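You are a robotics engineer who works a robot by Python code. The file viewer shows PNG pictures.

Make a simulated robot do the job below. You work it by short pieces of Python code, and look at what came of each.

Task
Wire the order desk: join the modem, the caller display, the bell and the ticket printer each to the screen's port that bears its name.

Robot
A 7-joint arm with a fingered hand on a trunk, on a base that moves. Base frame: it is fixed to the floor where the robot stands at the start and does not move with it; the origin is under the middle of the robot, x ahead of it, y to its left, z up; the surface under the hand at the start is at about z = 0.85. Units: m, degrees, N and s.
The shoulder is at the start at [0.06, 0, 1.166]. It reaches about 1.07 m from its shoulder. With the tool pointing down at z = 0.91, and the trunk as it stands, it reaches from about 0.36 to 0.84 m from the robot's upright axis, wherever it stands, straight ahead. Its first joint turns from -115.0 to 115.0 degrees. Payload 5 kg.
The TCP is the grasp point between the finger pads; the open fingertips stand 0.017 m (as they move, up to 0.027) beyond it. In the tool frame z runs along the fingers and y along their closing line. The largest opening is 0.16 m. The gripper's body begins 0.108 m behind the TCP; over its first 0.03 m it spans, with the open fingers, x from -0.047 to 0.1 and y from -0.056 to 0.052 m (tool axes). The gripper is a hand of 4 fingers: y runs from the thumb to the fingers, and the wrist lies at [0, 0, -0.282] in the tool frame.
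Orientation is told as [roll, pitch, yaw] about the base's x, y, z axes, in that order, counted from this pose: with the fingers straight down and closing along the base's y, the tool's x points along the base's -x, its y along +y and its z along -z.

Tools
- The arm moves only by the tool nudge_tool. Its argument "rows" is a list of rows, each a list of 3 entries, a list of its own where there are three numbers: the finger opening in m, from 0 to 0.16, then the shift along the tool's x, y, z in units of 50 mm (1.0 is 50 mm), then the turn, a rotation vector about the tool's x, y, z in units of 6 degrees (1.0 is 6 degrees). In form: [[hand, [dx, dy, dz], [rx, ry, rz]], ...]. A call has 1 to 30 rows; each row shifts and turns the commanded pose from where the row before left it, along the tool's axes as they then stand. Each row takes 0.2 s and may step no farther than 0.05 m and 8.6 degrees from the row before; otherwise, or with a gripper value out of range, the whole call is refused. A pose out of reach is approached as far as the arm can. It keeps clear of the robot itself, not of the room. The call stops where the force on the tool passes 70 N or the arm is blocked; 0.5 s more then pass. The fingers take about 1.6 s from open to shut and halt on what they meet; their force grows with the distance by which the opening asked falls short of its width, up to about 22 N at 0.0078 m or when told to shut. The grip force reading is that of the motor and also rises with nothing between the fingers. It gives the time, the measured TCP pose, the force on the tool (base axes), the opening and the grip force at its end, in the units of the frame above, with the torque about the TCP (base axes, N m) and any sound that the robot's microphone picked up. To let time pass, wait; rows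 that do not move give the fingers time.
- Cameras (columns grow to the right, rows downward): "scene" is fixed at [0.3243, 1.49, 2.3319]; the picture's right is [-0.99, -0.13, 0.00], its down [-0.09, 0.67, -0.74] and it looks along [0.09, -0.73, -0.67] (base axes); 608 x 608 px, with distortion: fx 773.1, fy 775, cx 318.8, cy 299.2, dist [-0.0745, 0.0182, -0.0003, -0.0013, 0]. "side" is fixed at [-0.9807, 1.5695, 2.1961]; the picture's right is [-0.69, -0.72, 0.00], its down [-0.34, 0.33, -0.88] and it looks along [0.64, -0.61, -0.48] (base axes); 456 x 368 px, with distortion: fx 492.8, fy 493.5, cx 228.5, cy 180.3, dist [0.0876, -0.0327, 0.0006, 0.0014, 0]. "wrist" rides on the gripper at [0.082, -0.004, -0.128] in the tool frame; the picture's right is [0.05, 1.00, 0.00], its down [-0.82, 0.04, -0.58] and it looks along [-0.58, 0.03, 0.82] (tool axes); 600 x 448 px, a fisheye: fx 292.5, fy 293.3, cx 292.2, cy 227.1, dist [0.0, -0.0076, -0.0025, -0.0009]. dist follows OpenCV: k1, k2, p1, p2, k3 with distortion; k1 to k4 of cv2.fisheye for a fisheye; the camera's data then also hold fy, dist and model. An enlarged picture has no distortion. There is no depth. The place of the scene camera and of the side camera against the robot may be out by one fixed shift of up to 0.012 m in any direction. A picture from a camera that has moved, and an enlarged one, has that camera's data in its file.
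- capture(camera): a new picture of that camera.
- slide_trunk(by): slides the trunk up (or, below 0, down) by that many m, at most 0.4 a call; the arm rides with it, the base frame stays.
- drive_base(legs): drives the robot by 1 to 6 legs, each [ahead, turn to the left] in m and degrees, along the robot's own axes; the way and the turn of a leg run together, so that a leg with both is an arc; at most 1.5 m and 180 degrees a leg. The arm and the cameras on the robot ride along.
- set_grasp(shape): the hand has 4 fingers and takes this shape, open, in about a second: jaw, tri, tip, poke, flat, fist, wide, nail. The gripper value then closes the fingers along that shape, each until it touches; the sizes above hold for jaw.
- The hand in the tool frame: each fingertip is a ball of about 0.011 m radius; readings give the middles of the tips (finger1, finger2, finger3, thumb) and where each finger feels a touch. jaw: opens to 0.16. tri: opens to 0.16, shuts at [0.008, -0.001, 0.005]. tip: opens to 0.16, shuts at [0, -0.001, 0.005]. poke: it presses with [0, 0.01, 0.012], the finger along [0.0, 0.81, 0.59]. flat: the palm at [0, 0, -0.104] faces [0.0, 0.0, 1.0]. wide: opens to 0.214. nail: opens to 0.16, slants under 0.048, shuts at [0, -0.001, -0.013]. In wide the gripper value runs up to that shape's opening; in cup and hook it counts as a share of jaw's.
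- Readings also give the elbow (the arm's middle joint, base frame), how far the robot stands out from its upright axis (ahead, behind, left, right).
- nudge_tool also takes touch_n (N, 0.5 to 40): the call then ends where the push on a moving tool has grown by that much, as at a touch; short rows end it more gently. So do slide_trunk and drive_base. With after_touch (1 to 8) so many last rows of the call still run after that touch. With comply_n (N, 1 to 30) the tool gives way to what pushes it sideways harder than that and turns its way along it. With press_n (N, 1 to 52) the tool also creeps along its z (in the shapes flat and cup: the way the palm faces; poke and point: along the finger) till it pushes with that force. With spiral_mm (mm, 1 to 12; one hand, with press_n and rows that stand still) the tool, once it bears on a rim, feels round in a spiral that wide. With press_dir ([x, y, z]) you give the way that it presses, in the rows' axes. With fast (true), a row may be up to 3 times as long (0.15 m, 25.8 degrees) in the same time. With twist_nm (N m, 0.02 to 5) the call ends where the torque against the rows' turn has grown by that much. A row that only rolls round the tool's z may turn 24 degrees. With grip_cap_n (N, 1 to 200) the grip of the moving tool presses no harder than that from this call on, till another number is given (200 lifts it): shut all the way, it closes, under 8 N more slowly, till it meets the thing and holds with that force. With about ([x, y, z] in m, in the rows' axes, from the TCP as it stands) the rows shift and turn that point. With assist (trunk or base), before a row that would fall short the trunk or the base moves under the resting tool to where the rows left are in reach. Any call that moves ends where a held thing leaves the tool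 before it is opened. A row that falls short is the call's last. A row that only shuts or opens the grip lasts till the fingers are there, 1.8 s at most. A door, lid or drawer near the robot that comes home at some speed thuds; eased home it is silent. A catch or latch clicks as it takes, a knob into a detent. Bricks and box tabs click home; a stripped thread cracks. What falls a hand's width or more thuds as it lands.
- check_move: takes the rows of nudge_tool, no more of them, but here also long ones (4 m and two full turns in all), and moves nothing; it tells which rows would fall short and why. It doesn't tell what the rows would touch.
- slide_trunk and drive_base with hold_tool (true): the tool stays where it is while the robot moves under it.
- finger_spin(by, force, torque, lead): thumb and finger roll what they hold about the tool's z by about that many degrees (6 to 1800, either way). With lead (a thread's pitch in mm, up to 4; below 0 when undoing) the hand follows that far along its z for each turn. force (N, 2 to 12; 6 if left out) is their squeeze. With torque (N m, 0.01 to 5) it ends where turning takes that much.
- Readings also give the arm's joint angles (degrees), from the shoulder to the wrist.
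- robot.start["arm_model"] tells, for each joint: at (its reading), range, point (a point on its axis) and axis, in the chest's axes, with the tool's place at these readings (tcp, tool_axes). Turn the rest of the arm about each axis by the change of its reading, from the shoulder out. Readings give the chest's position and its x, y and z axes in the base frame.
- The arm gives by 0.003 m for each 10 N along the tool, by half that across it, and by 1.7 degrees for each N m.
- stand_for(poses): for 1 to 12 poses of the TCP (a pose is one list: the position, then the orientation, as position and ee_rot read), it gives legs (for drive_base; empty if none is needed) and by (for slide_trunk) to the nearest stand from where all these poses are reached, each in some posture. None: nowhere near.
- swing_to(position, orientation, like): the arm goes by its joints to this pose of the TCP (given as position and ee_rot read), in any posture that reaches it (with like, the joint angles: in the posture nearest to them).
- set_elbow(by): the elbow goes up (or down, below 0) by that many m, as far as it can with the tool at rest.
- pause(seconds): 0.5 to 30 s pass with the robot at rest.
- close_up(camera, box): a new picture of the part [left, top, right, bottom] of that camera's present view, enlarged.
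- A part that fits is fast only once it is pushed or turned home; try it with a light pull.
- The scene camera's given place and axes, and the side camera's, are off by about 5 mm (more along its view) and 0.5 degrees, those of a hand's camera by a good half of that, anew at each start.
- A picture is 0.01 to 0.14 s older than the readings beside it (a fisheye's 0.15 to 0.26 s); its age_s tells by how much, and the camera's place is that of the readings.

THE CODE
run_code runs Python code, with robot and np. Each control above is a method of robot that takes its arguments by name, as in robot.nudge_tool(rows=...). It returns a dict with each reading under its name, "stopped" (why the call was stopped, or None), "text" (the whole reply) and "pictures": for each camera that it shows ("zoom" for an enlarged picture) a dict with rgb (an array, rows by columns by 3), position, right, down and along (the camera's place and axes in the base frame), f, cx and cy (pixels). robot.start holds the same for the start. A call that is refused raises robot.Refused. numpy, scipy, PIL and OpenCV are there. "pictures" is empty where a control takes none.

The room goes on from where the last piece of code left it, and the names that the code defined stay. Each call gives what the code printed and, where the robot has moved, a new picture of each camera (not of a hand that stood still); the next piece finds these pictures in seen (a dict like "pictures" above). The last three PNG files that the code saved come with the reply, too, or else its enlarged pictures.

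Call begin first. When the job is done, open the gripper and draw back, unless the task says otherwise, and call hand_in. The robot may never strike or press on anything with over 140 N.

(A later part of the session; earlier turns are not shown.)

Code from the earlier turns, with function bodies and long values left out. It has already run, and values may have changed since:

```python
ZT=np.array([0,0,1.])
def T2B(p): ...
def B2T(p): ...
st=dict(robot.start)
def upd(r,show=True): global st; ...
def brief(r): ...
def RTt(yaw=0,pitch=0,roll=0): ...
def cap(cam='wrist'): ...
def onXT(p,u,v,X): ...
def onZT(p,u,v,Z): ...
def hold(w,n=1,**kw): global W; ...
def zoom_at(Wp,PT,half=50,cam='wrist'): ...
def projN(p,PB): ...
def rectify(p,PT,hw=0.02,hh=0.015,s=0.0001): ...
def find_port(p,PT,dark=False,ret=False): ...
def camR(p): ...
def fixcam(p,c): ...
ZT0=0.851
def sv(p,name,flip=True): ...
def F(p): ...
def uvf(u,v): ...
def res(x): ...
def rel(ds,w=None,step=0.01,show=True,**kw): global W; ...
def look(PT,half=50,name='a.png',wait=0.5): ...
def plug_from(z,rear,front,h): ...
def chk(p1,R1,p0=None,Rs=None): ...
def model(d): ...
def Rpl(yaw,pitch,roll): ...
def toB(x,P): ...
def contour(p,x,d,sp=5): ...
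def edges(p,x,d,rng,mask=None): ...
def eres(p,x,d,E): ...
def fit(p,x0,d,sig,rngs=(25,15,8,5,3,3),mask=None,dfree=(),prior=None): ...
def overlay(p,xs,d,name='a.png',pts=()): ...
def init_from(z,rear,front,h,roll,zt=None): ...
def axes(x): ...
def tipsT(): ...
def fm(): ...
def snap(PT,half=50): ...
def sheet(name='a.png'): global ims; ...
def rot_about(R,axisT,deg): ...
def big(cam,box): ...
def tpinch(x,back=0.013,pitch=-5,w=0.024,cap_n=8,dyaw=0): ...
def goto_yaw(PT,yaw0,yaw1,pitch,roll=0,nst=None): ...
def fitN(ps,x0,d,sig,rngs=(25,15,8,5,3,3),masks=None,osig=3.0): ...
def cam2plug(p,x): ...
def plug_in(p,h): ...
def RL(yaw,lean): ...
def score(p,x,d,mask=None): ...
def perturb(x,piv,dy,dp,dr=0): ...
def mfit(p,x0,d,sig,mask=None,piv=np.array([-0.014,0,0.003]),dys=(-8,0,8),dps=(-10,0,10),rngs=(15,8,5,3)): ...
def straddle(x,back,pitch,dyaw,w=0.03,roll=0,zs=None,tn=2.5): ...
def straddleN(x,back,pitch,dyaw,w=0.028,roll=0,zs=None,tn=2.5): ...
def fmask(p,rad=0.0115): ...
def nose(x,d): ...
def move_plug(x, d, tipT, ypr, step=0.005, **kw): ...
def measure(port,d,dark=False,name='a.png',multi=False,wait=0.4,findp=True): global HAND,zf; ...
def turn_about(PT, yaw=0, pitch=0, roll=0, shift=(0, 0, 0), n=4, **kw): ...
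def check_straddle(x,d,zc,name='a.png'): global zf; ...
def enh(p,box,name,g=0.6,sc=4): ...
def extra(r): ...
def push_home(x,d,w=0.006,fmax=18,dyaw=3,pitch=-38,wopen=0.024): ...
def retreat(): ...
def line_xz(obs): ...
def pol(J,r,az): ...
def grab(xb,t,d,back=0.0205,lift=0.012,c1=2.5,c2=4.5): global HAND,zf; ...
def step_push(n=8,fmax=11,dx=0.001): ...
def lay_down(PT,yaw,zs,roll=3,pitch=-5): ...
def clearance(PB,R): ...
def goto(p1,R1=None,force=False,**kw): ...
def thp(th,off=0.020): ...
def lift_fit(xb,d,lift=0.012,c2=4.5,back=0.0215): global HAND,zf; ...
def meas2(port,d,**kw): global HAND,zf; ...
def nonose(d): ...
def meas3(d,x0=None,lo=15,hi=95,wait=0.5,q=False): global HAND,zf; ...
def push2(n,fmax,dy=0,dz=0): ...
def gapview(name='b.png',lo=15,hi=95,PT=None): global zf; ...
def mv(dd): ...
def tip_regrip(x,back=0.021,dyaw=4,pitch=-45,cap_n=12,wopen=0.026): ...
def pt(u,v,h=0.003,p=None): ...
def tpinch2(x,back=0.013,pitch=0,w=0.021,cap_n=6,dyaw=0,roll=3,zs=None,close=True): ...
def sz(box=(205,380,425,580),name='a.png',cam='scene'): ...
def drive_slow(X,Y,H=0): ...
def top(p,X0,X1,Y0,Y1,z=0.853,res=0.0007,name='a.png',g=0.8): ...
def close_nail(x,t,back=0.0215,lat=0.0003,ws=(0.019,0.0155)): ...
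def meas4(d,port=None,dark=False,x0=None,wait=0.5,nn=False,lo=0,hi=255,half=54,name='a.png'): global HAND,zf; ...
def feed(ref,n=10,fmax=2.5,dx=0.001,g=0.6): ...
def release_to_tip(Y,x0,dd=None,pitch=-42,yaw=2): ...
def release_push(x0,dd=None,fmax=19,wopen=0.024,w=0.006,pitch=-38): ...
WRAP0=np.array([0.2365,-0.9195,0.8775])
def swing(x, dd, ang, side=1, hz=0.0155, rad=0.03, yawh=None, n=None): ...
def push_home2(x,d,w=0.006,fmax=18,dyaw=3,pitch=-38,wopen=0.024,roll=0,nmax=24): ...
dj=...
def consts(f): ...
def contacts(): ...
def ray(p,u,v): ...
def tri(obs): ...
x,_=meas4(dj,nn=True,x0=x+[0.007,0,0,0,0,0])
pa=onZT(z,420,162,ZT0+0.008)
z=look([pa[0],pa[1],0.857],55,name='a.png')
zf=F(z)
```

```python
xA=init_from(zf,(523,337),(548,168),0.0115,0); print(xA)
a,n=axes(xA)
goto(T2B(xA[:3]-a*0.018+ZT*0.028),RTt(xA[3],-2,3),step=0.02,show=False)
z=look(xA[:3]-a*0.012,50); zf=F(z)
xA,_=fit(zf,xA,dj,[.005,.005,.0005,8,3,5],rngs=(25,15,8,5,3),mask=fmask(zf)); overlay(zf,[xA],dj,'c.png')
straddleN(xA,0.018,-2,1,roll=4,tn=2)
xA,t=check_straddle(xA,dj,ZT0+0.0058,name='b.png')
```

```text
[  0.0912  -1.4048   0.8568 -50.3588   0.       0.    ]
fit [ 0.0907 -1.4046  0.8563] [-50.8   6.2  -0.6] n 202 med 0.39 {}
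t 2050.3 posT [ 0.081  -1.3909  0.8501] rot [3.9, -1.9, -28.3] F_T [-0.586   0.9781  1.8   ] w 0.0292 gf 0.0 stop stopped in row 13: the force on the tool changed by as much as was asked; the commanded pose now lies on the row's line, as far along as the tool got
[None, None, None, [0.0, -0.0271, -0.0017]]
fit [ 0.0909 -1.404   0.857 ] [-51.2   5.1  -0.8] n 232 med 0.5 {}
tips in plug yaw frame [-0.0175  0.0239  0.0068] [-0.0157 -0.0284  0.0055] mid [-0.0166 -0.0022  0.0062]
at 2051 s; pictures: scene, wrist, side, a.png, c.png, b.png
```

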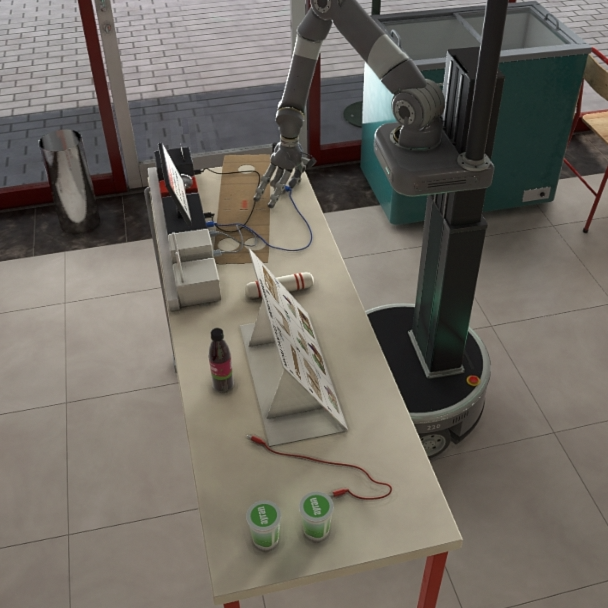

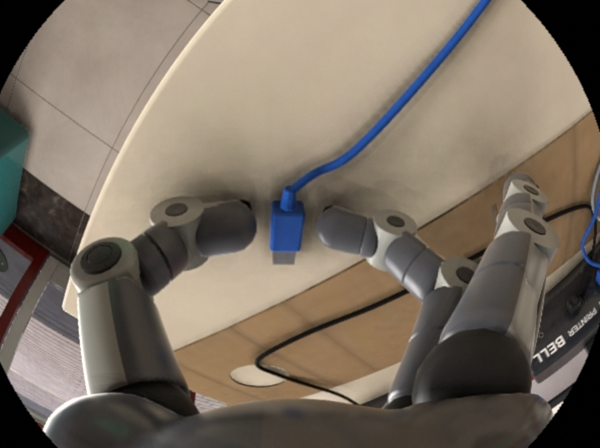

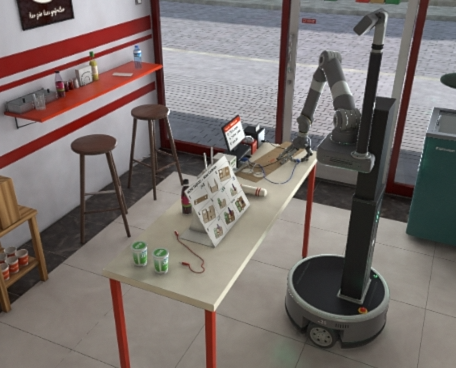

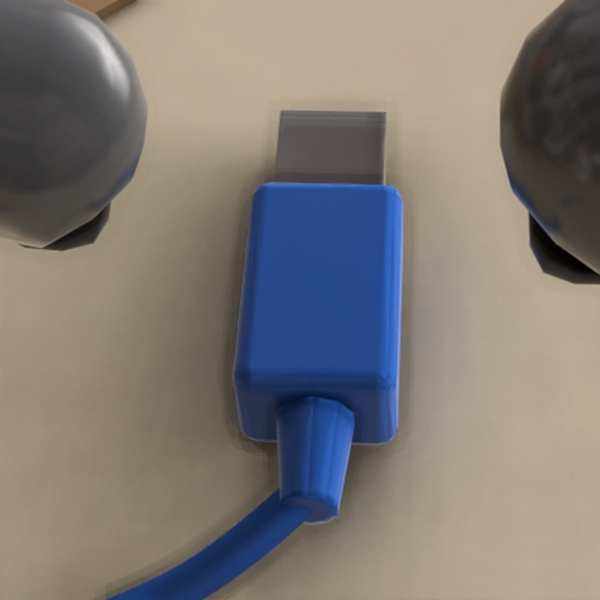

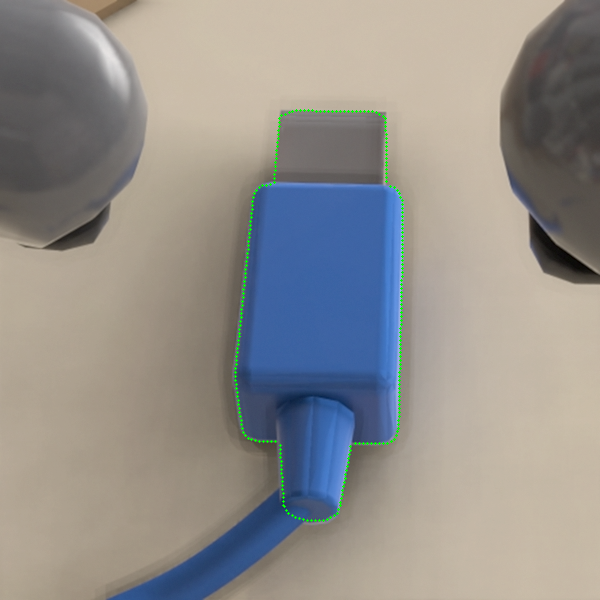

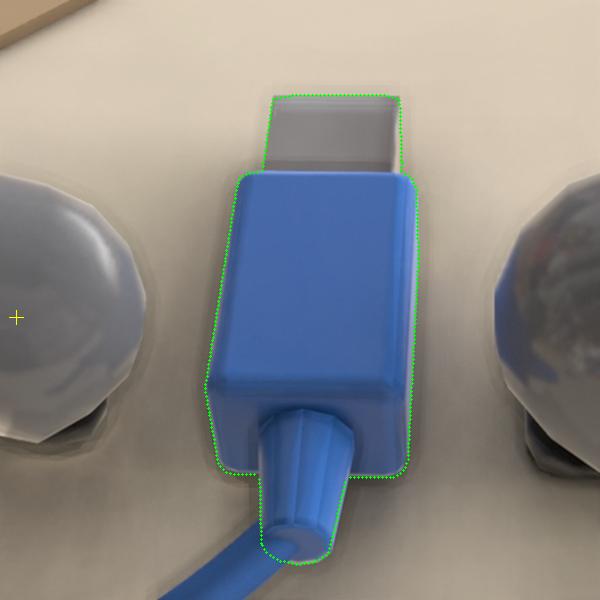

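```python
close_nail(xA,t,back=0.017)
x2=lift_fit(xA,dj,back=0.017)
```

```text
F [ 1.1 -0.1 -0.6] touch None w 0.0287 f2 [ 0.1007 -1.3744  0.8638]
t 2055.7 posT [ 0.083  -1.3899  0.8503] rot [3.9, -1.9, -28.5] F_T [ 0.0209 -0.2226  0.2   ] w 0.0143 gf 2.1 stop None
[None, [-0.0001, 0.0085, -0.0116], None, [-0.0005, -0.0089, -0.0129]]
t 2056.4 posT [ 0.0813 -1.39    0.8622] rot [3.9, -1.9, -28.5] F_T [ 0.139   0.9114 -0.3   ] w 0.0144 gf 2.6 stop None
[None, [-0.0001, 0.0082, -0.0124], None, [0.0003, -0.0077, -0.0126]] 0.0142
  score 139.6 [ 0.094  -1.4049  0.8668] [-49.1   5.4  -0.3]
  score 139.0 [ 0.094  -1.4049  0.8668] [-49.1   5.4  -0.3]
  score 138.7 [ 0.094  -1.405   0.8667] [-49.1   5.4  -0.3]
[[-0.0484  0.1037 -0.0028]
 [-0.0202  0.017   0.0079]
 [ 0.0106  0.1037  0.0039]
 [-0.021  -0.0192  0.0062]] [  3.9  -1.8 -49.7]
at 2058 s; pictures: scene, wrist, side, a.png
```

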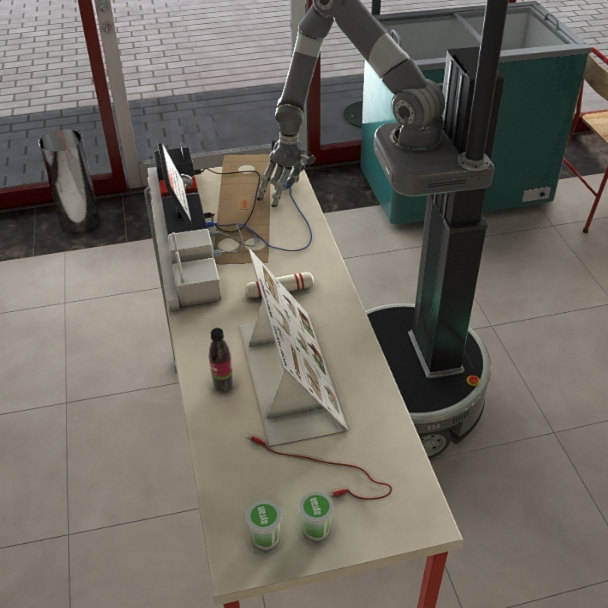

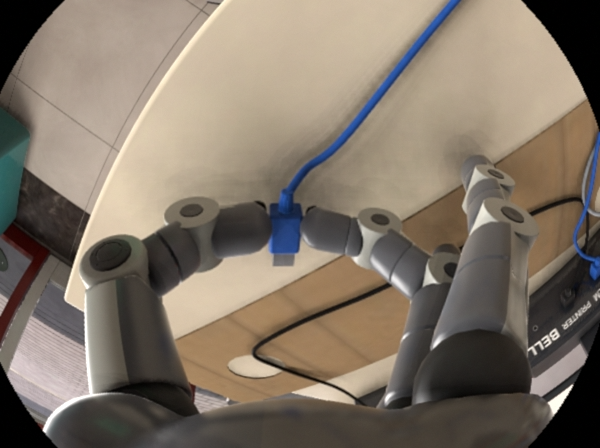

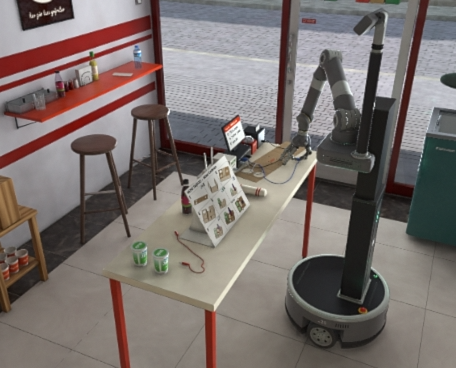

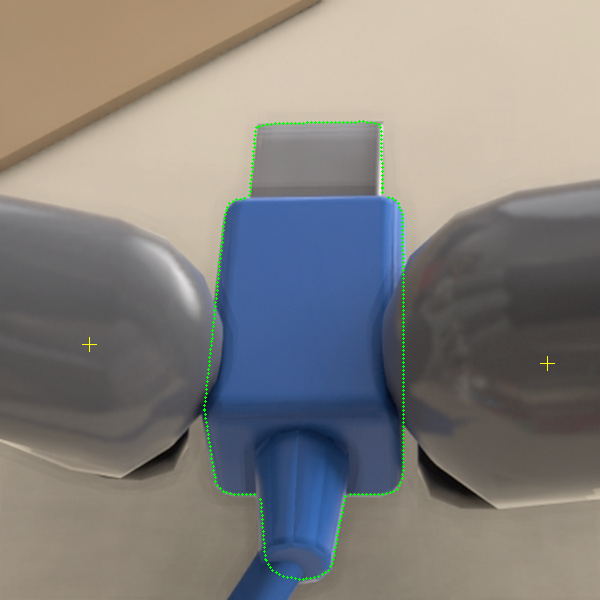

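```python
goto(T2B([0.07,-1.34,0.98]),RTt(-45,-2,4),step=0.012,show=False)
goto(T2B([0.05,-1.18,1.10]),RTt(-25,-3,4),step=0.012,show=False)
goto(T2B([0.06,-1.00,1.13]),RTt(0,-5,4),step=0.012,show=False)
goto(T2B([0.18,-0.97,1.09]),RTt(0,-6,4),step=0.012,show=False)
goto(T2B([0.29,-0.96,1.0]),RTt(0,-7,4),step=0.012,show=False)
goto(T2B([0.325,-0.947,0.93]),RTt(0,-7,4),step=0.01)
x,_=meas4(dj)
z=sz((160,170,340,350),'b.png')
```

```text
!! MISS 0.1119 15.7 chest axes: [[0.9427, 0.3337, 0.0001], [-0.3337, 0.9427, -0.0003], [-0.0002, 0.0002, 1.0]] [68.7, -10.0, 59.3, 146.6, 9.8, 42.9, -113.5]
t 2074.4 posT [ 0.325  -0.9463  0.9296] rot [4.3, -7.1, 21.2] F_T [-0.508   0.6261  0.    ] w 0.0135 gf 4.3 stop None
plug [ 0.3432 -0.9469  0.9374] [-0.1  0.2 -1.1] nose [ 0.3562 -0.9469  0.9374] f3 0.3637 hand [ 4.2 -7.1  0. ] pads [-19.7   6.5 -20.    4.5]
at 2075 s; pictures: scene, wrist, side, a.png, b.png
```

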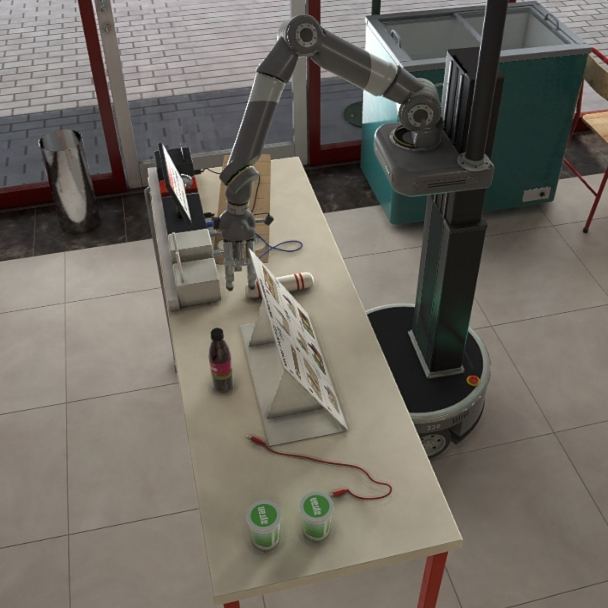

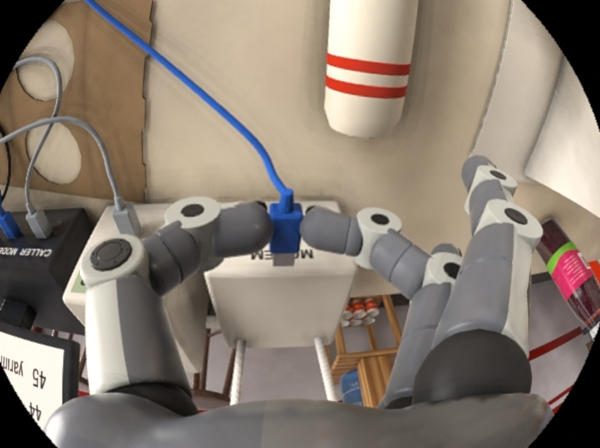

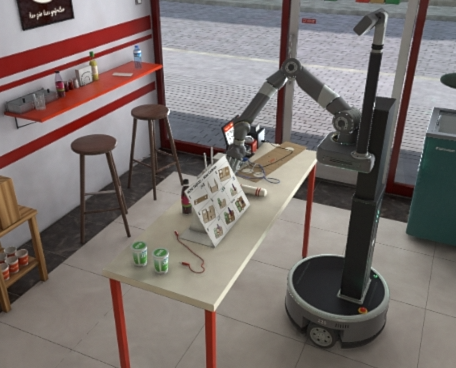

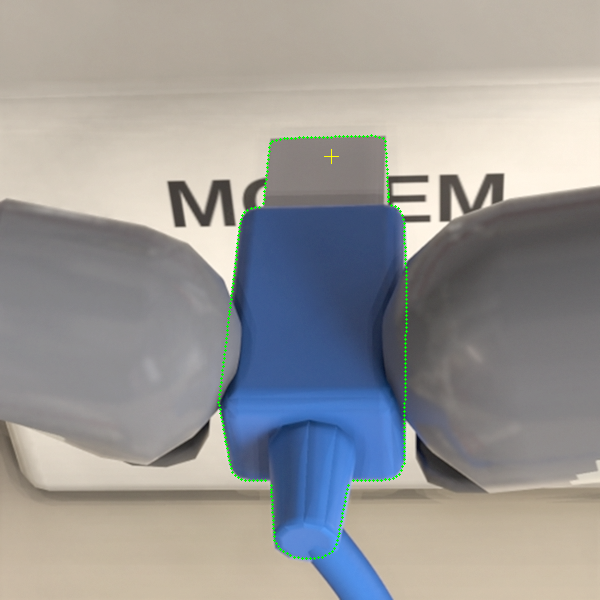

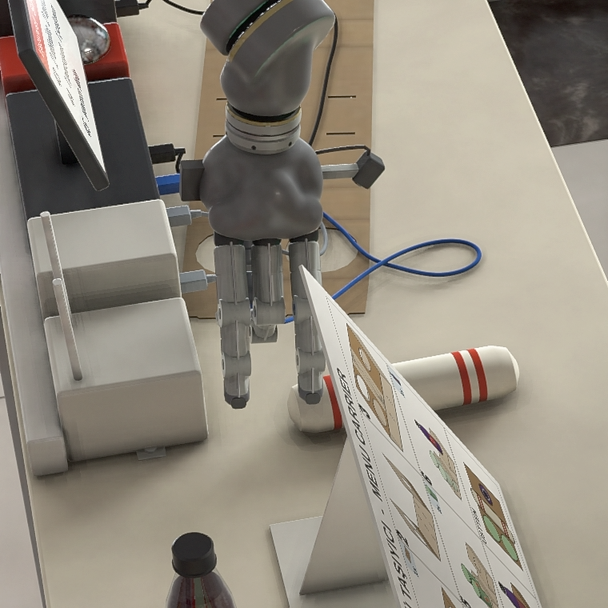

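```python
hold(0.0,2,grip_cap_n=6)
x,_=meas4(dj)
move_plug(x,dj,[0.364,-0.9458,0.8905],(1,0,0),touch_n=3)
x,P=meas4(dj,port='M',dark=True); e=P-nose(x,dj); print('err',e)
mv([0.003,e[1],e[2]])
x,P=meas4(dj,port='M',dark=True); e=P-nose(x,dj); print('err',e)
```

```text
plug [ 0.343  -0.9469  0.9376] [-0.   0.3 -0.5] nose [ 0.356  -0.9469  0.9375] f3 0.364 hand [ 4.2 -7.1  0. ] pads [-20.1   6.4 -19.8   4.5]
t 2078.6 posT [ 0.3331 -0.9451  0.8819] rot [4.7, -7.1, 22.2] F_T [-0.4243 -0.2644 -0.2   ] w 0.0128 gf 6.1 stop None
port [ 0.376  -0.9451  0.8909] [ 92. 132.] 89.2
plug [ 0.3517 -0.945   0.8901] [ 0.9  0.  -0.4] nose [ 0.3647 -0.9448  0.8901] f3 0.3706 hand [ 4.7 -7.1  0.9] pads [-20.5   6.3 -20.2   4.2]
err [ 0.0113 -0.0002  0.0008]
   [ 0.3374 -0.9443  0.8827] [ 0.2  0.5 -0.4] w 0.0128 [ 0.3363 -0.9373  0.8951] [ 0.3367 -0.9538  0.8941]  []
port [ 0.376  -0.9458  0.8909] [ 90. 136.] 89.5
plug [ 0.3559 -0.9453  0.8898] [ 0.9 -0.4 -0.4] nose [ 0.3689 -0.9451  0.8899] f3 0.3747 hand [ 4.7 -7.1  0.9] pads [-20.6   7.7 -20.3   5.6]
err [ 0.0071 -0.0007  0.0011]
at 2081 s; pictures: scene, wrist, side, a.png
```

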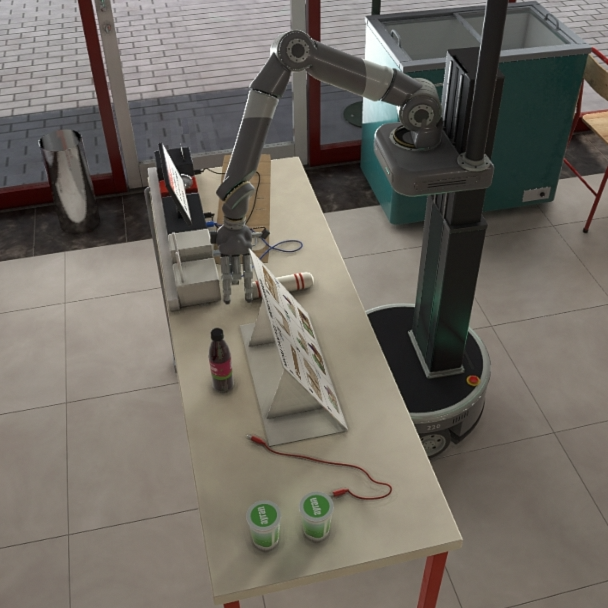

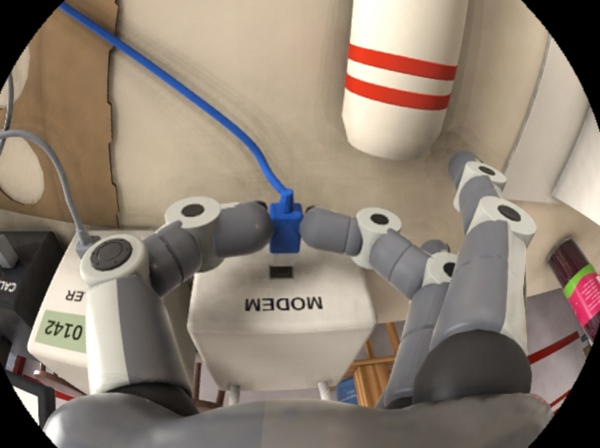

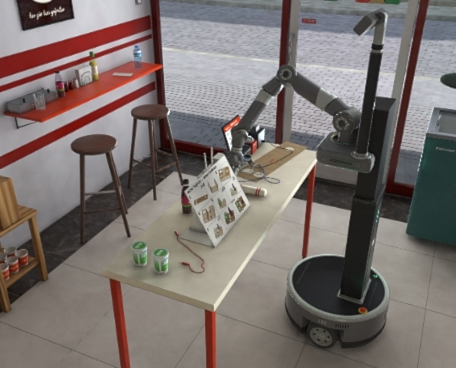

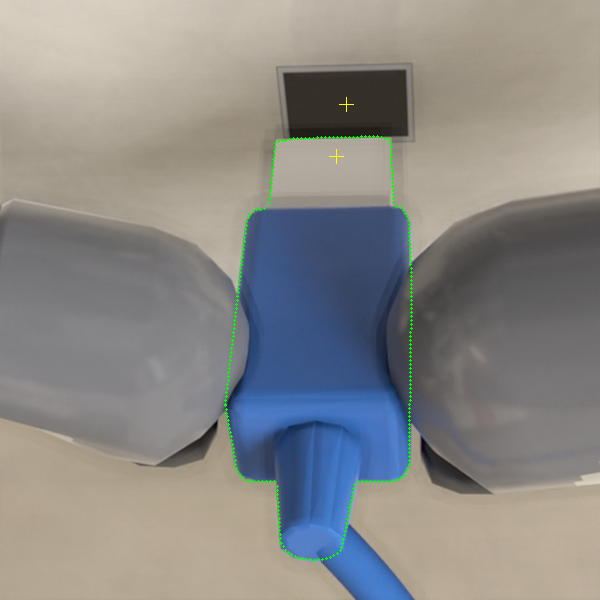

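```python
mv([0.002,-0.0007,0.0006]); mv([0.002,0,0])
x,_=meas4(dj,name='b.png')
for i in range(14):
    f=mv([0.001,0,0])
    if f[0]<-5.5: break
x,_=meas4(dj,nn=True)
```

```text
[ 0.3385 -0.945   0.8832] [ 0.7 -0.6 -0.6] w 0.0128 [ 0.3367 -0.9378  0.8955] [ 0.3379 -0.9543  0.8957]  []
   [ 0.3397 -0.9465  0.8835] [-0.7  0.7  0.3] w 0.0128 [ 0.3385 -0.9392  0.8957] [ 0.3382 -0.9557  0.8956]  []
plug [ 0.36   -0.946   0.8911] [ 0.9 -0.3 -0.4] nose [ 0.373  -0.9458  0.8911] f3 0.3768 hand [ 4.7 -7.1  1. ] pads [-22.5   7.1 -22.1   5. ]
   [ 0.3421 -0.9456  0.8852] [ 0.2  0.3 -0.2] w 0.0128 [ 0.3397 -0.9386  0.8982] [ 0.3407 -0.9548  0.898 ]  []
   [ 0.3428 -0.9463  0.8844] [ 0.3  0.2 -0.5] w 0.0128 [ 0.341  -0.9397  0.8966] [ 0.3414 -0.9551  0.8962]  []
   [ 0.3435 -0.9448  0.8836] [ 0.1 -0.1  0.3] w 0.0128 [ 0.3421 -0.9377  0.8958] [ 0.3419 -0.9535  0.8958]  []
   [ 0.3448 -0.9467  0.8844] [-0.4  0.1  0.4] w 0.0128 [ 0.3433 -0.94    0.8971] [ 0.3425 -0.9566  0.8962]  []
   [ 0.3457 -0.9444  0.8845] [ 0.5 -0.6  0.1] w 0.0128 [ 0.3441 -0.9376  0.8972] [ 0.3434 -0.9535  0.8972]  []
   [ 0.3458 -0.9452  0.8854] [ 0.2  0.9 -0.6] w 0.0128 [ 0.3442 -0.9385  0.8985] [ 0.3449 -0.954   0.8974]  []
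   [ 0.3458 -0.9451  0.8852] [-0.1  0.1 -0.7] w 0.0127 [ 0.3443 -0.9383  0.8971] [ 0.3442 -0.9547  0.8972]  []
   [ 0.3483 -0.945   0.8846] [-1.8 -0.8  0.3] w 0.0128 [ 0.3465 -0.9381  0.897 ] [ 0.3471 -0.9541  0.8962]  []
   [ 0.3495 -0.9447  0.8847] [-2.9  0.2 -0.1] w 0.0128 [ 0.3479 -0.9383  0.8971] [ 0.3475 -0.9541  0.897 ]  []
   [ 0.3499 -0.945   0.885 ] [-2.7  0.3  0.5] w 0.0129 [ 0.3488 -0.9376  0.8979] [ 0.3485 -0.9531  0.8973]  []
   [ 0.3499 -0.9457  0.8847] [-3.8 -0.1  1.1] w 0.0129 [ 0.3485 -0.9386  0.8971] [ 0.3481 -0.9545  0.8965]  []
   [ 0.3499 -0.9457  0.8847] [-4.1  0.2  0.3] w 0.0129 [ 0.3482 -0.9387  0.8972] [ 0.3484 -0.954   0.8978]  []
   [ 0.3518 -0.9441  0.8853] [-3.  -0.5 -1. ] w 0.0132 [ 0.3495 -0.9369  0.898 ] [ 0.3508 -0.9532  0.8977]  []
   [ 0.3508 -0.9448  0.8845] [-3.9 -0.   0. ] w 0.0132 [ 0.3487 -0.9374  0.8965] [ 0.3492 -0.955   0.8972]  []
plug [ 0.37   -0.9462  0.8892] [ 1.1  3.3 -0.3] nose [ 0.383  -0.946   0.8885] f3 0.3878 hand [ 4.6 -7.2  0.9] pads [-21.9   8.5 -21.6   6.5]
at 2097 s; pictures: scene, wrist, side, b.png, a.png
```

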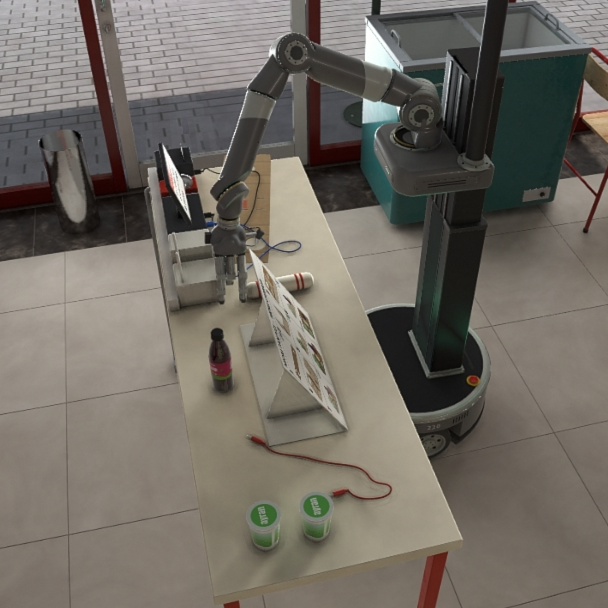

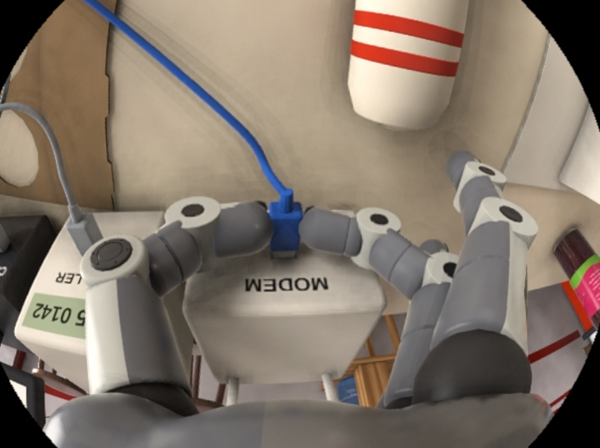

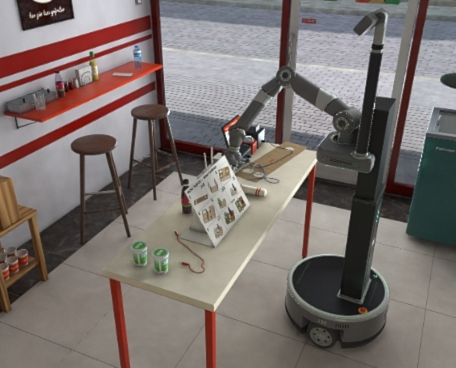

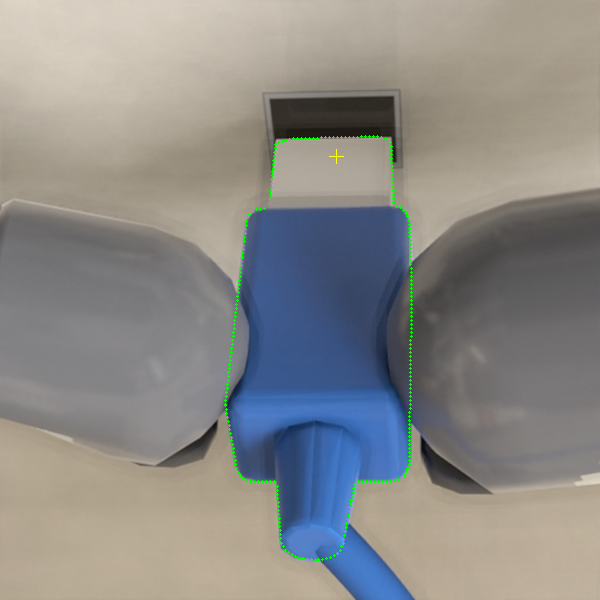

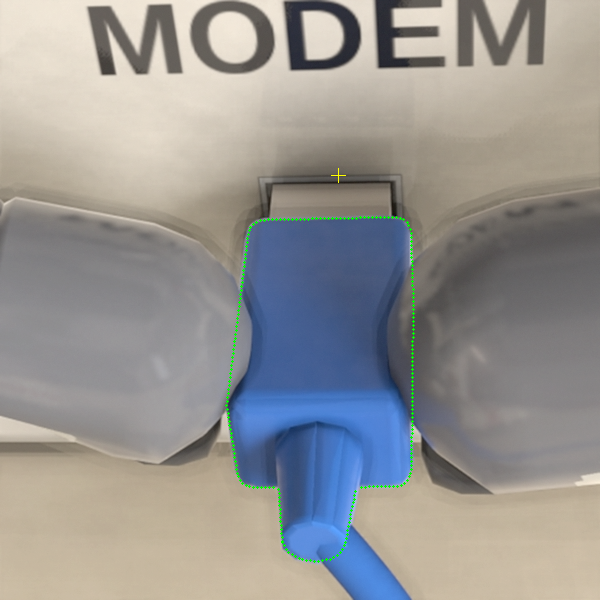

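```python
mv([-0.0012,0,-0.0005])
xk=x.copy(); xk[4]=0; xk[2]=0.890
x=release_to_tip(-0.946,xk,dj,pitch=-42,yaw=1)
```

```text
[ 0.3507 -0.9448  0.8845] [-3.1  0.4 -0.7] w 0.0132 [ 0.3493 -0.9381  0.8966] [ 0.3491 -0.9534  0.8969]  []
   F [-0.4 -0.3 -0.6] touch None w 0.0168 f2 [ 0.3511 -0.9291  0.8965]
t 2104.0 posT [ 0.3095 -0.9455  0.9585] rot [-0.2, -42.0, 22.3] F_T [ 0.2644 -0.4243  0.    ] w 0.0261 gf 0.0 stop None
t 2109.1 posT [ 0.3411 -0.9465  0.9162] rot [-0.3, -42.0, 22.3] F_T [-0.4034 -0.4871  0.5   ] w 0.0274 gf 0.0 stop None
plug [ 0.3686 -0.9458  0.8912] [ 3.1  1.2 -0.2] nose [ 0.3816 -0.9451  0.891 ] f3 0.3624 hand [ -0.2 -42.    1.1] pads [-21.8  20.  -25.5  21.3]
at 2110 s; pictures: scene, wrist, side, a.png
```

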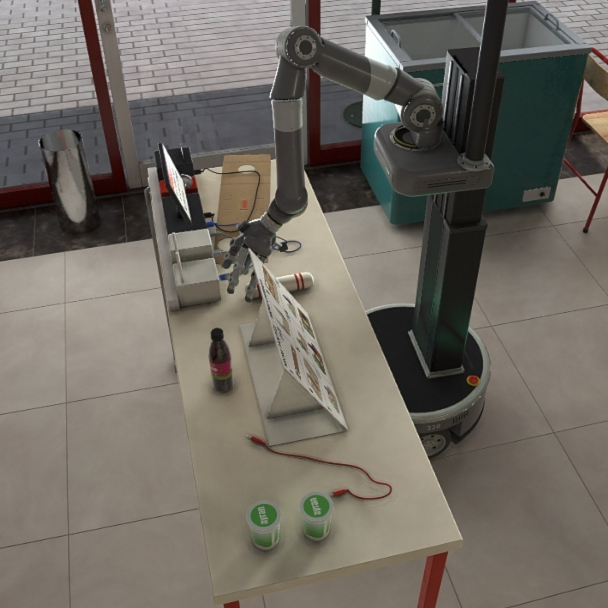

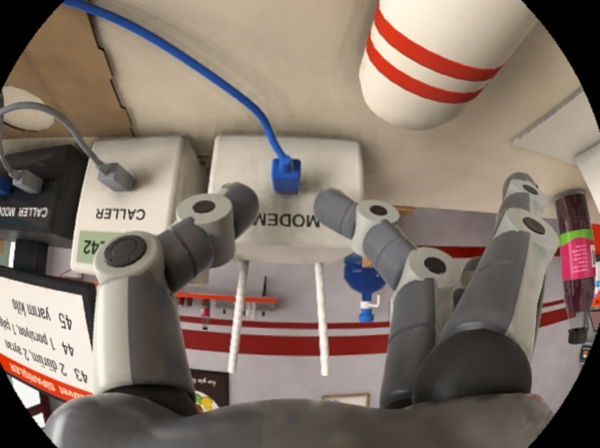

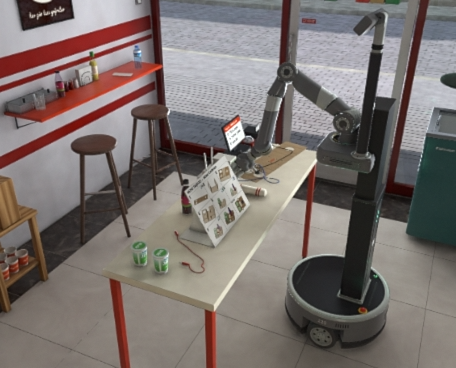

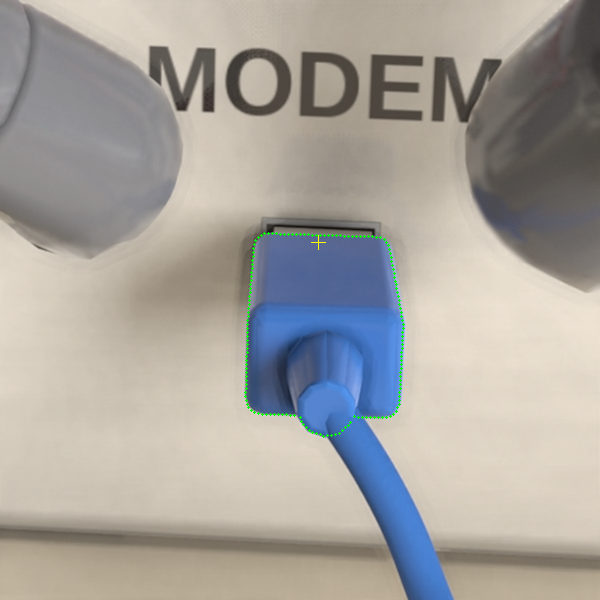

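```python
xx=x.copy(); xx[3]=2; xx[4]=0; xx[2]=0.8908; xx[0]=0.3695
push_home2(xx,dj,w=0.006,fmax=17,dyaw=0,pitch=-42,wopen=0.022)
x,_=meas4(dj,nn=True,x0=xx+[0.006,0,0,0,0,0])
```

```text
t 2112.7 posT [ 0.3283 -0.9471  0.8952] rot [-0.1, -42.0, 21.5] F_T [ 0.1141 -0.2588  1.2   ] w 0.0222 gf 0.1 stop None
None
0.0035 [None, [-0.0007, 0.0006, 0.0076], None, [-0.0006, -0.0041, 0.0066]]
t 2116.0 posT [ 0.3308 -0.9456  0.8946] rot [-0.1, -42.1, 21.5] F_T [-0.1543 -1.2273 -0.2   ] w 0.0021 gf 0.6 stop stopped in row 5: the force on the tool changed by as much as was asked; the commanded pose now lies on the row's line, as far along as the tool got
[None, [-0.003, 0.004, 0.0094], None, [-0.0009, -0.0053, 0.0065]] []
   [ 0.3308 -0.9456  0.8945] [-0.5 -0.2 -0.1] w 0.0021 [ 0.3396 -0.9417  0.8898] [ 0.3361 -0.9501  0.891 ]  []
   [ 0.3311 -0.9456  0.8945] [-1.1  0.7  0.1] w 0.0021 [ 0.3406 -0.94    0.8885] [ 0.3377 -0.9501  0.8893]  []
   [ 0.3318 -0.9474  0.8958] [-4.5 -0.3 -0.3] w 0.0023 [ 0.342  -0.941   0.8901] [ 0.3395 -0.9527  0.8921]  []
   [ 0.3319 -0.9469  0.8958] [-5.   0.4  0.1] w 0.0023 [ 0.3417 -0.9406  0.8904] [ 0.3412 -0.9535  0.8912]  []
   [ 0.3324 -0.9471  0.8958] [-6.9 -0.2  0.3] w 0.0023 [ 0.3438 -0.9419  0.8904] [ 0.3414 -0.954   0.8919]  []
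   [ 0.3333 -0.9459  0.8952] [-6.6 -0.   0.1] w 0.0024 [ 0.3445 -0.9385  0.8902] [ 0.3418 -0.9531  0.8911]  []
   [ 0.3333 -0.9465  0.8951] [-7.9 -0.5  0.2] w 0.0024 [ 0.3445 -0.9398  0.8913] [ 0.3426 -0.9542  0.8915]  []
   [ 0.3341 -0.9459  0.8957] [-8.8  0.9  1. ] w 0.0024 [ 0.3458 -0.9389  0.8905] [ 0.3431 -0.9525  0.8928]  []
   [ 0.3344 -0.9454  0.8956] [-10.7   0.2  -0.2] w 0.0024 [ 0.3453 -0.9382  0.8903] [ 0.344  -0.9529  0.8919]  []
   [ 0.3353 -0.9464  0.895 ] [-11.5   1.   -0.4] w 0.0027 [ 0.3466 -0.9388  0.8905] [ 0.3452 -0.9541  0.8915]  []
   [ 0.3377 -0.9456  0.8945] [-8.5  1.   1.9] w 0.0027 [ 0.349  -0.9384  0.889 ] [ 0.348  -0.953   0.8921]  []
   [ 0.3373 -0.9469  0.8937] [-9.5 -0.3  0.4] w 0.0027 [ 0.3482 -0.9401  0.8887] [ 0.3473 -0.9543  0.8902]  ['heard: snap']
   [ 0.3397 -0.9465  0.8948] [-9.4  0.9  1.3] w 0.0027 [ 0.3506 -0.9397  0.8895] [ 0.3493 -0.9541  0.891 ]  []
   [ 0.3388 -0.9445  0.8953] [-10.7   0.6   1.9] w 0.0028 [ 0.3502 -0.9375  0.8903] [ 0.3488 -0.9523  0.893 ]  []
   [ 0.3389 -0.9447  0.895 ] [-11.7   0.6   1.5] w 0.0031 [ 0.3498 -0.9377  0.89  ] [ 0.3497 -0.9527  0.8918]  []
   [ 0.3391 -0.9448  0.8954] [-13.6   1.    2.2] w 0.0031 [ 0.351  -0.9374  0.8912] [ 0.3502 -0.9533  0.8921]  []
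   [ 0.3392 -0.9448  0.8954] [-13.6   1.2   1.4] w 0.0031 [ 0.35   -0.9362  0.8903] [ 0.3499 -0.9528  0.8924]  []
   [ 0.3403 -0.9469  0.8941] [-16.6   0.9   2.5] w 0.0032 [ 0.3514 -0.9402  0.8906] [ 0.3505 -0.955   0.8915]  []
   [ 0.3404 -0.9471  0.8946] [-17.4   1.3   1.6] w 0.0035 [ 0.3504 -0.9398  0.8907] [ 0.351  -0.9551  0.8913]  []
plug [ 0.3753 -0.945   0.8902] [ 8.  -0.5  0.6] nose [ 0.3882 -0.9432  0.8903] f3 0.3646 hand [ -0.1 -41.5   0.1] pads [-29.3   0.3 -33.8   2.1]
at 2134 s; pictures: scene, wrist, side, a.png
```

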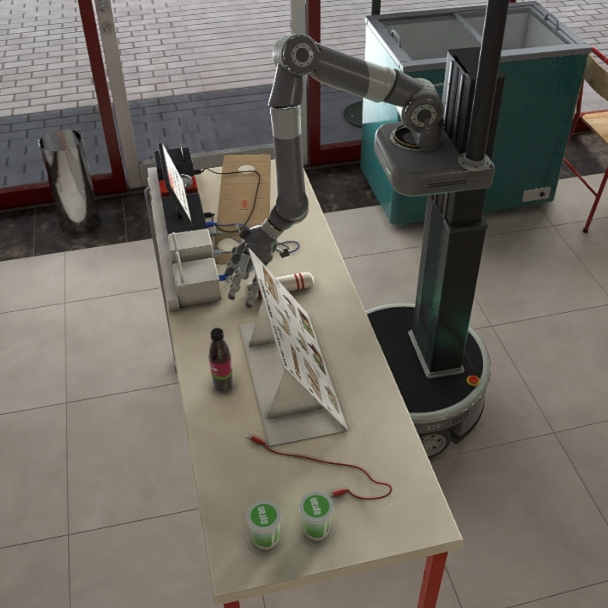

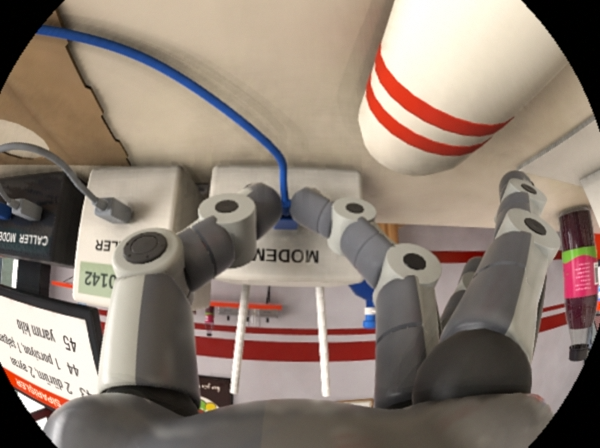

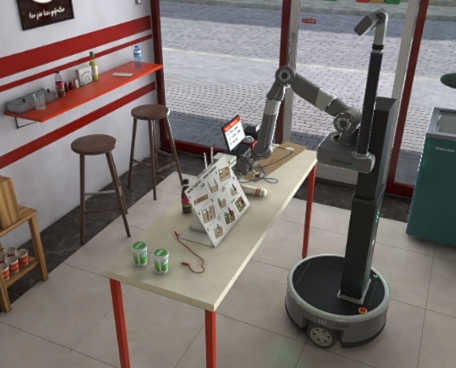

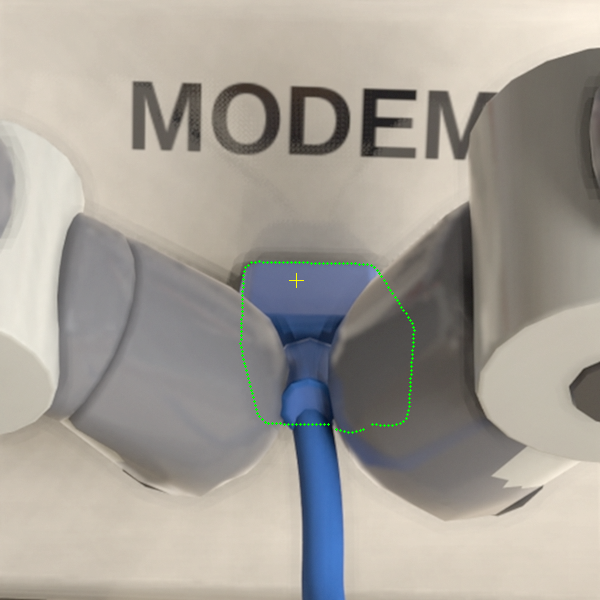

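```python
rel([-0.005,0,0],step=0.002,show=False); hold(0.024,2); rel([-0.002,0,0.035],step=0.005,show=False)
goto(T2B([0.325,-0.96,0.96]),RTt(0,-20,0),step=0.01,astep=4,show=False)
goto(T2B([0.34,-0.948,0.935]),RTt(0,0,0),step=0.01,astep=4)
z=look([0.365,-0.946,0.89],60,name='a.png')
goto(T2B([0.24,-0.97,1.02]),RTt(0,0,0),step=0.02,astep=4)
upd(robot.pause(seconds=0.5),False); Wb=cap(); Wf=F(Wb)
top(Wf,0.03,0.42,-1.15,-0.75,z=0.8775,name='b.png'); print(WRAP0)
```

```text
t 2142.1 posT [ 0.3397 -0.9468  0.9344] rot [0.4, 0.1, 21.1] F_T [0.2017 0.2435 0.3   ] w 0.0227 gf 0.0 stop None
t 2144.4 posT [ 0.2391 -0.97    1.0207] rot [-0.2, 0.2, 21.0] F_T [0.3464 0.6165 0.    ] w 0.0227 gf 0.0 stop None
[ 0.2365 -0.9195  0.8775]
at 2145 s; pictures: scene, wrist, side, a.png, b.png
```

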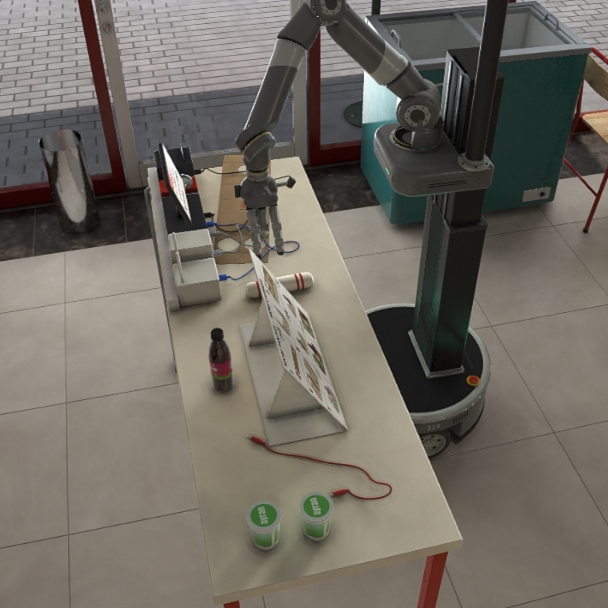

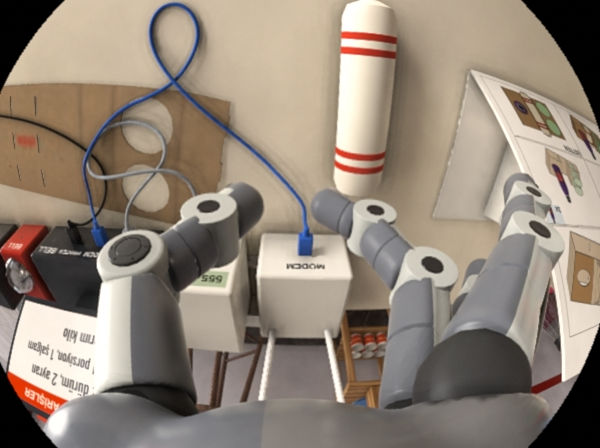

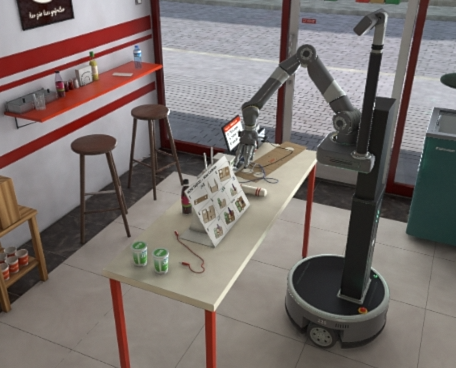

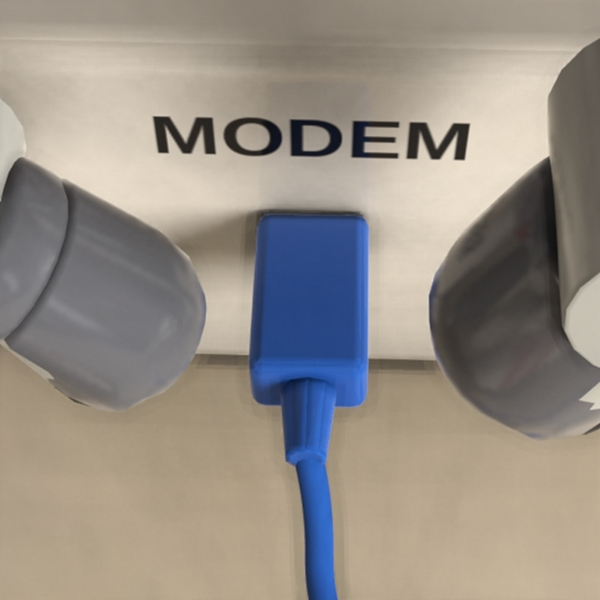

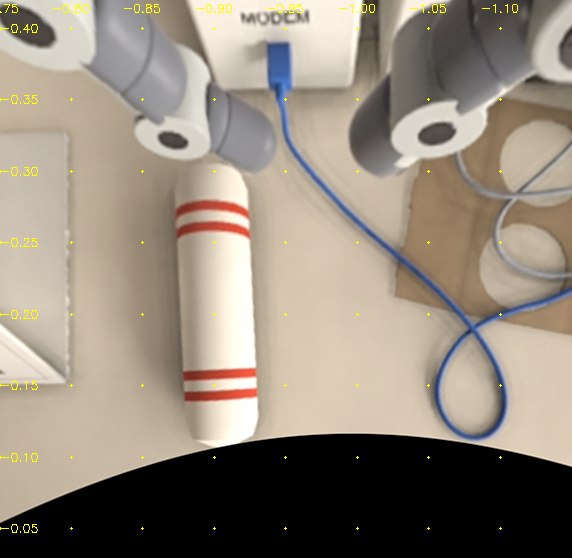

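```python
upd(robot.set_grasp(shape='jaw'),False); W=0.16; hold(0.08,3)
goto(T2B([0.204,-0.9015,0.96]),RTt(2,0,0),step=0.015,show=False)
goto(T2B([0.204,-0.9015,0.925]),RTt(2,0,0),step=0.01)
upd(robot.pause(seconds=0.5),False); Wb=cap(); Wf=F(Wb); top(Wf,0.08,0.36,-1.02,-0.78,z=0.8775,res=0.0005,name='b.png'); print(tipsT())
```

```text
t 2151.3 posT [ 0.2051 -0.9003  0.9245] rot [-0.1, 0.1, 23.1] F_T [ 1.5488 -0.708  -0.3   ] w 0.0802 gf 0.0 stop None
[[ 0.1739 -0.8512  0.918 ]
 [ 0.203  -0.849   0.9181]
 [ 0.2329 -0.8491  0.918 ]
 [ 0.207  -0.9532  0.9206]]
at 2152 s; pictures: scene, wrist, side, b.png
```

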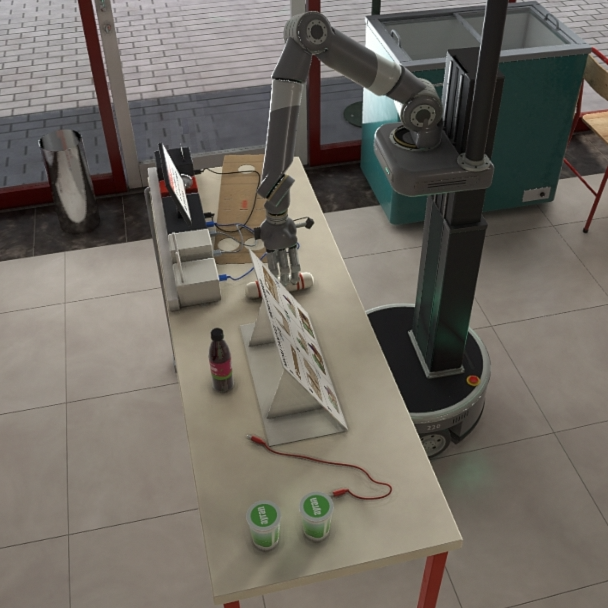

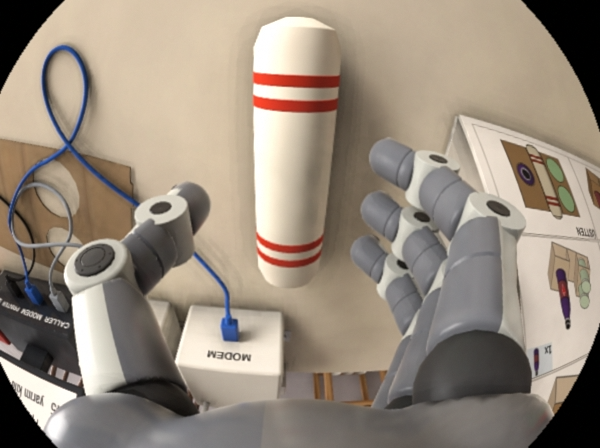

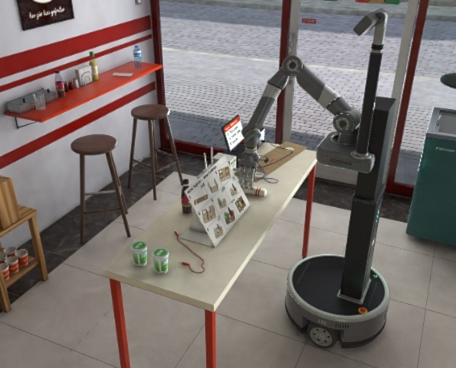

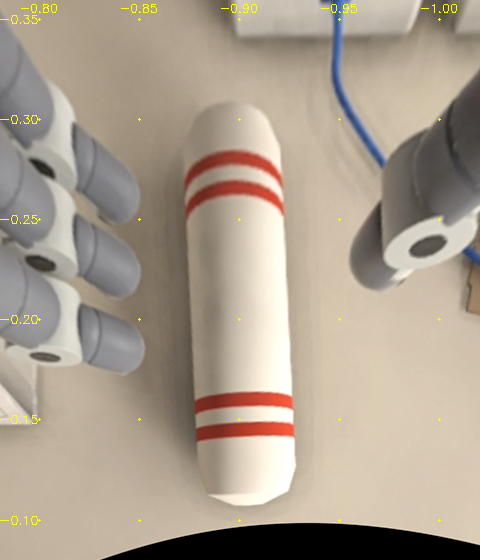

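```python
goto(T2B([0.205,-0.899,0.879]),RTt(2.6,0,0),step=0.006,touch_n=3)
hold(0.062,2); r=hold(0.0,3,grip_cap_n=5); brief(r); print(contacts())
rel([0,0,0.004],step=0.002)
p0=B2T(st['position'])
r=goto(T2B(p0+[0.0285,-0.0175,0]),RTt(1,0,0),step=0.004,touch_n=4)
r=rel([0,0,-0.008],step=0.0007,touch_n=2); fm()
z=sz((200,240,330,330),'a.png')
```

```text
t 2154.0 posT [ 0.2076 -0.8991  0.8779] rot [0.3, 0.1, 24.0] F_T [ 0.4718 -0.7193 -0.7   ] w 0.0802 gf 0.0 stop None
t 2157.0 posT [ 0.2064 -0.9007  0.8791] rot [0.3, 0.0, 24.0] F_T [-0.6374  0.569   0.6   ] w 0.0462 gf 5.2 stop None
[array([ 0.1761, -0.8769,  0.8712]), array([ 0.2053, -0.876 ,  0.8714]), array([ 0.2353, -0.8744,  0.8716]), array([ 0.2078, -0.9267,  0.8711])]
t 2157.9 posT [ 0.2058 -0.9008  0.8827] rot [0.3, 0.0, 24.2] F_T [ 1.3053 -0.5063  0.6   ] w 0.045 gf 4.4 stop None
t 2160.0 posT [ 0.2336 -0.9177  0.8835] rot [-0.3, -0.2, 22.2] F_T [-0.43   0.274  0.1  ] w 0.0445 gf 4.4 stop None
t 2161.2 posT [ 0.2336 -0.9176  0.8834] rot [-0.3, -0.2, 22.2] F_T [-0.8221 -1.29    0.3   ] w 0.0445 gf 4.7 stop stopped in row 3: the force on the tool changed by as much as was asked; the commanded pose now lies on the row's line, as far along as the tool got
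   F [0.1 0.2 1.1] touch [[0.0296, 0.0238, 0.0096], [-0.0002, 0.0239, 0.01], [-0.0303, 0.0233, 0.0101], [0.0005, -0.0245, 0.0072]] w 0.0445 f2 [ 0.2329 -0.8854  0.8769]
at 2162 s; pictures: scene, wrist, side, a.png
```

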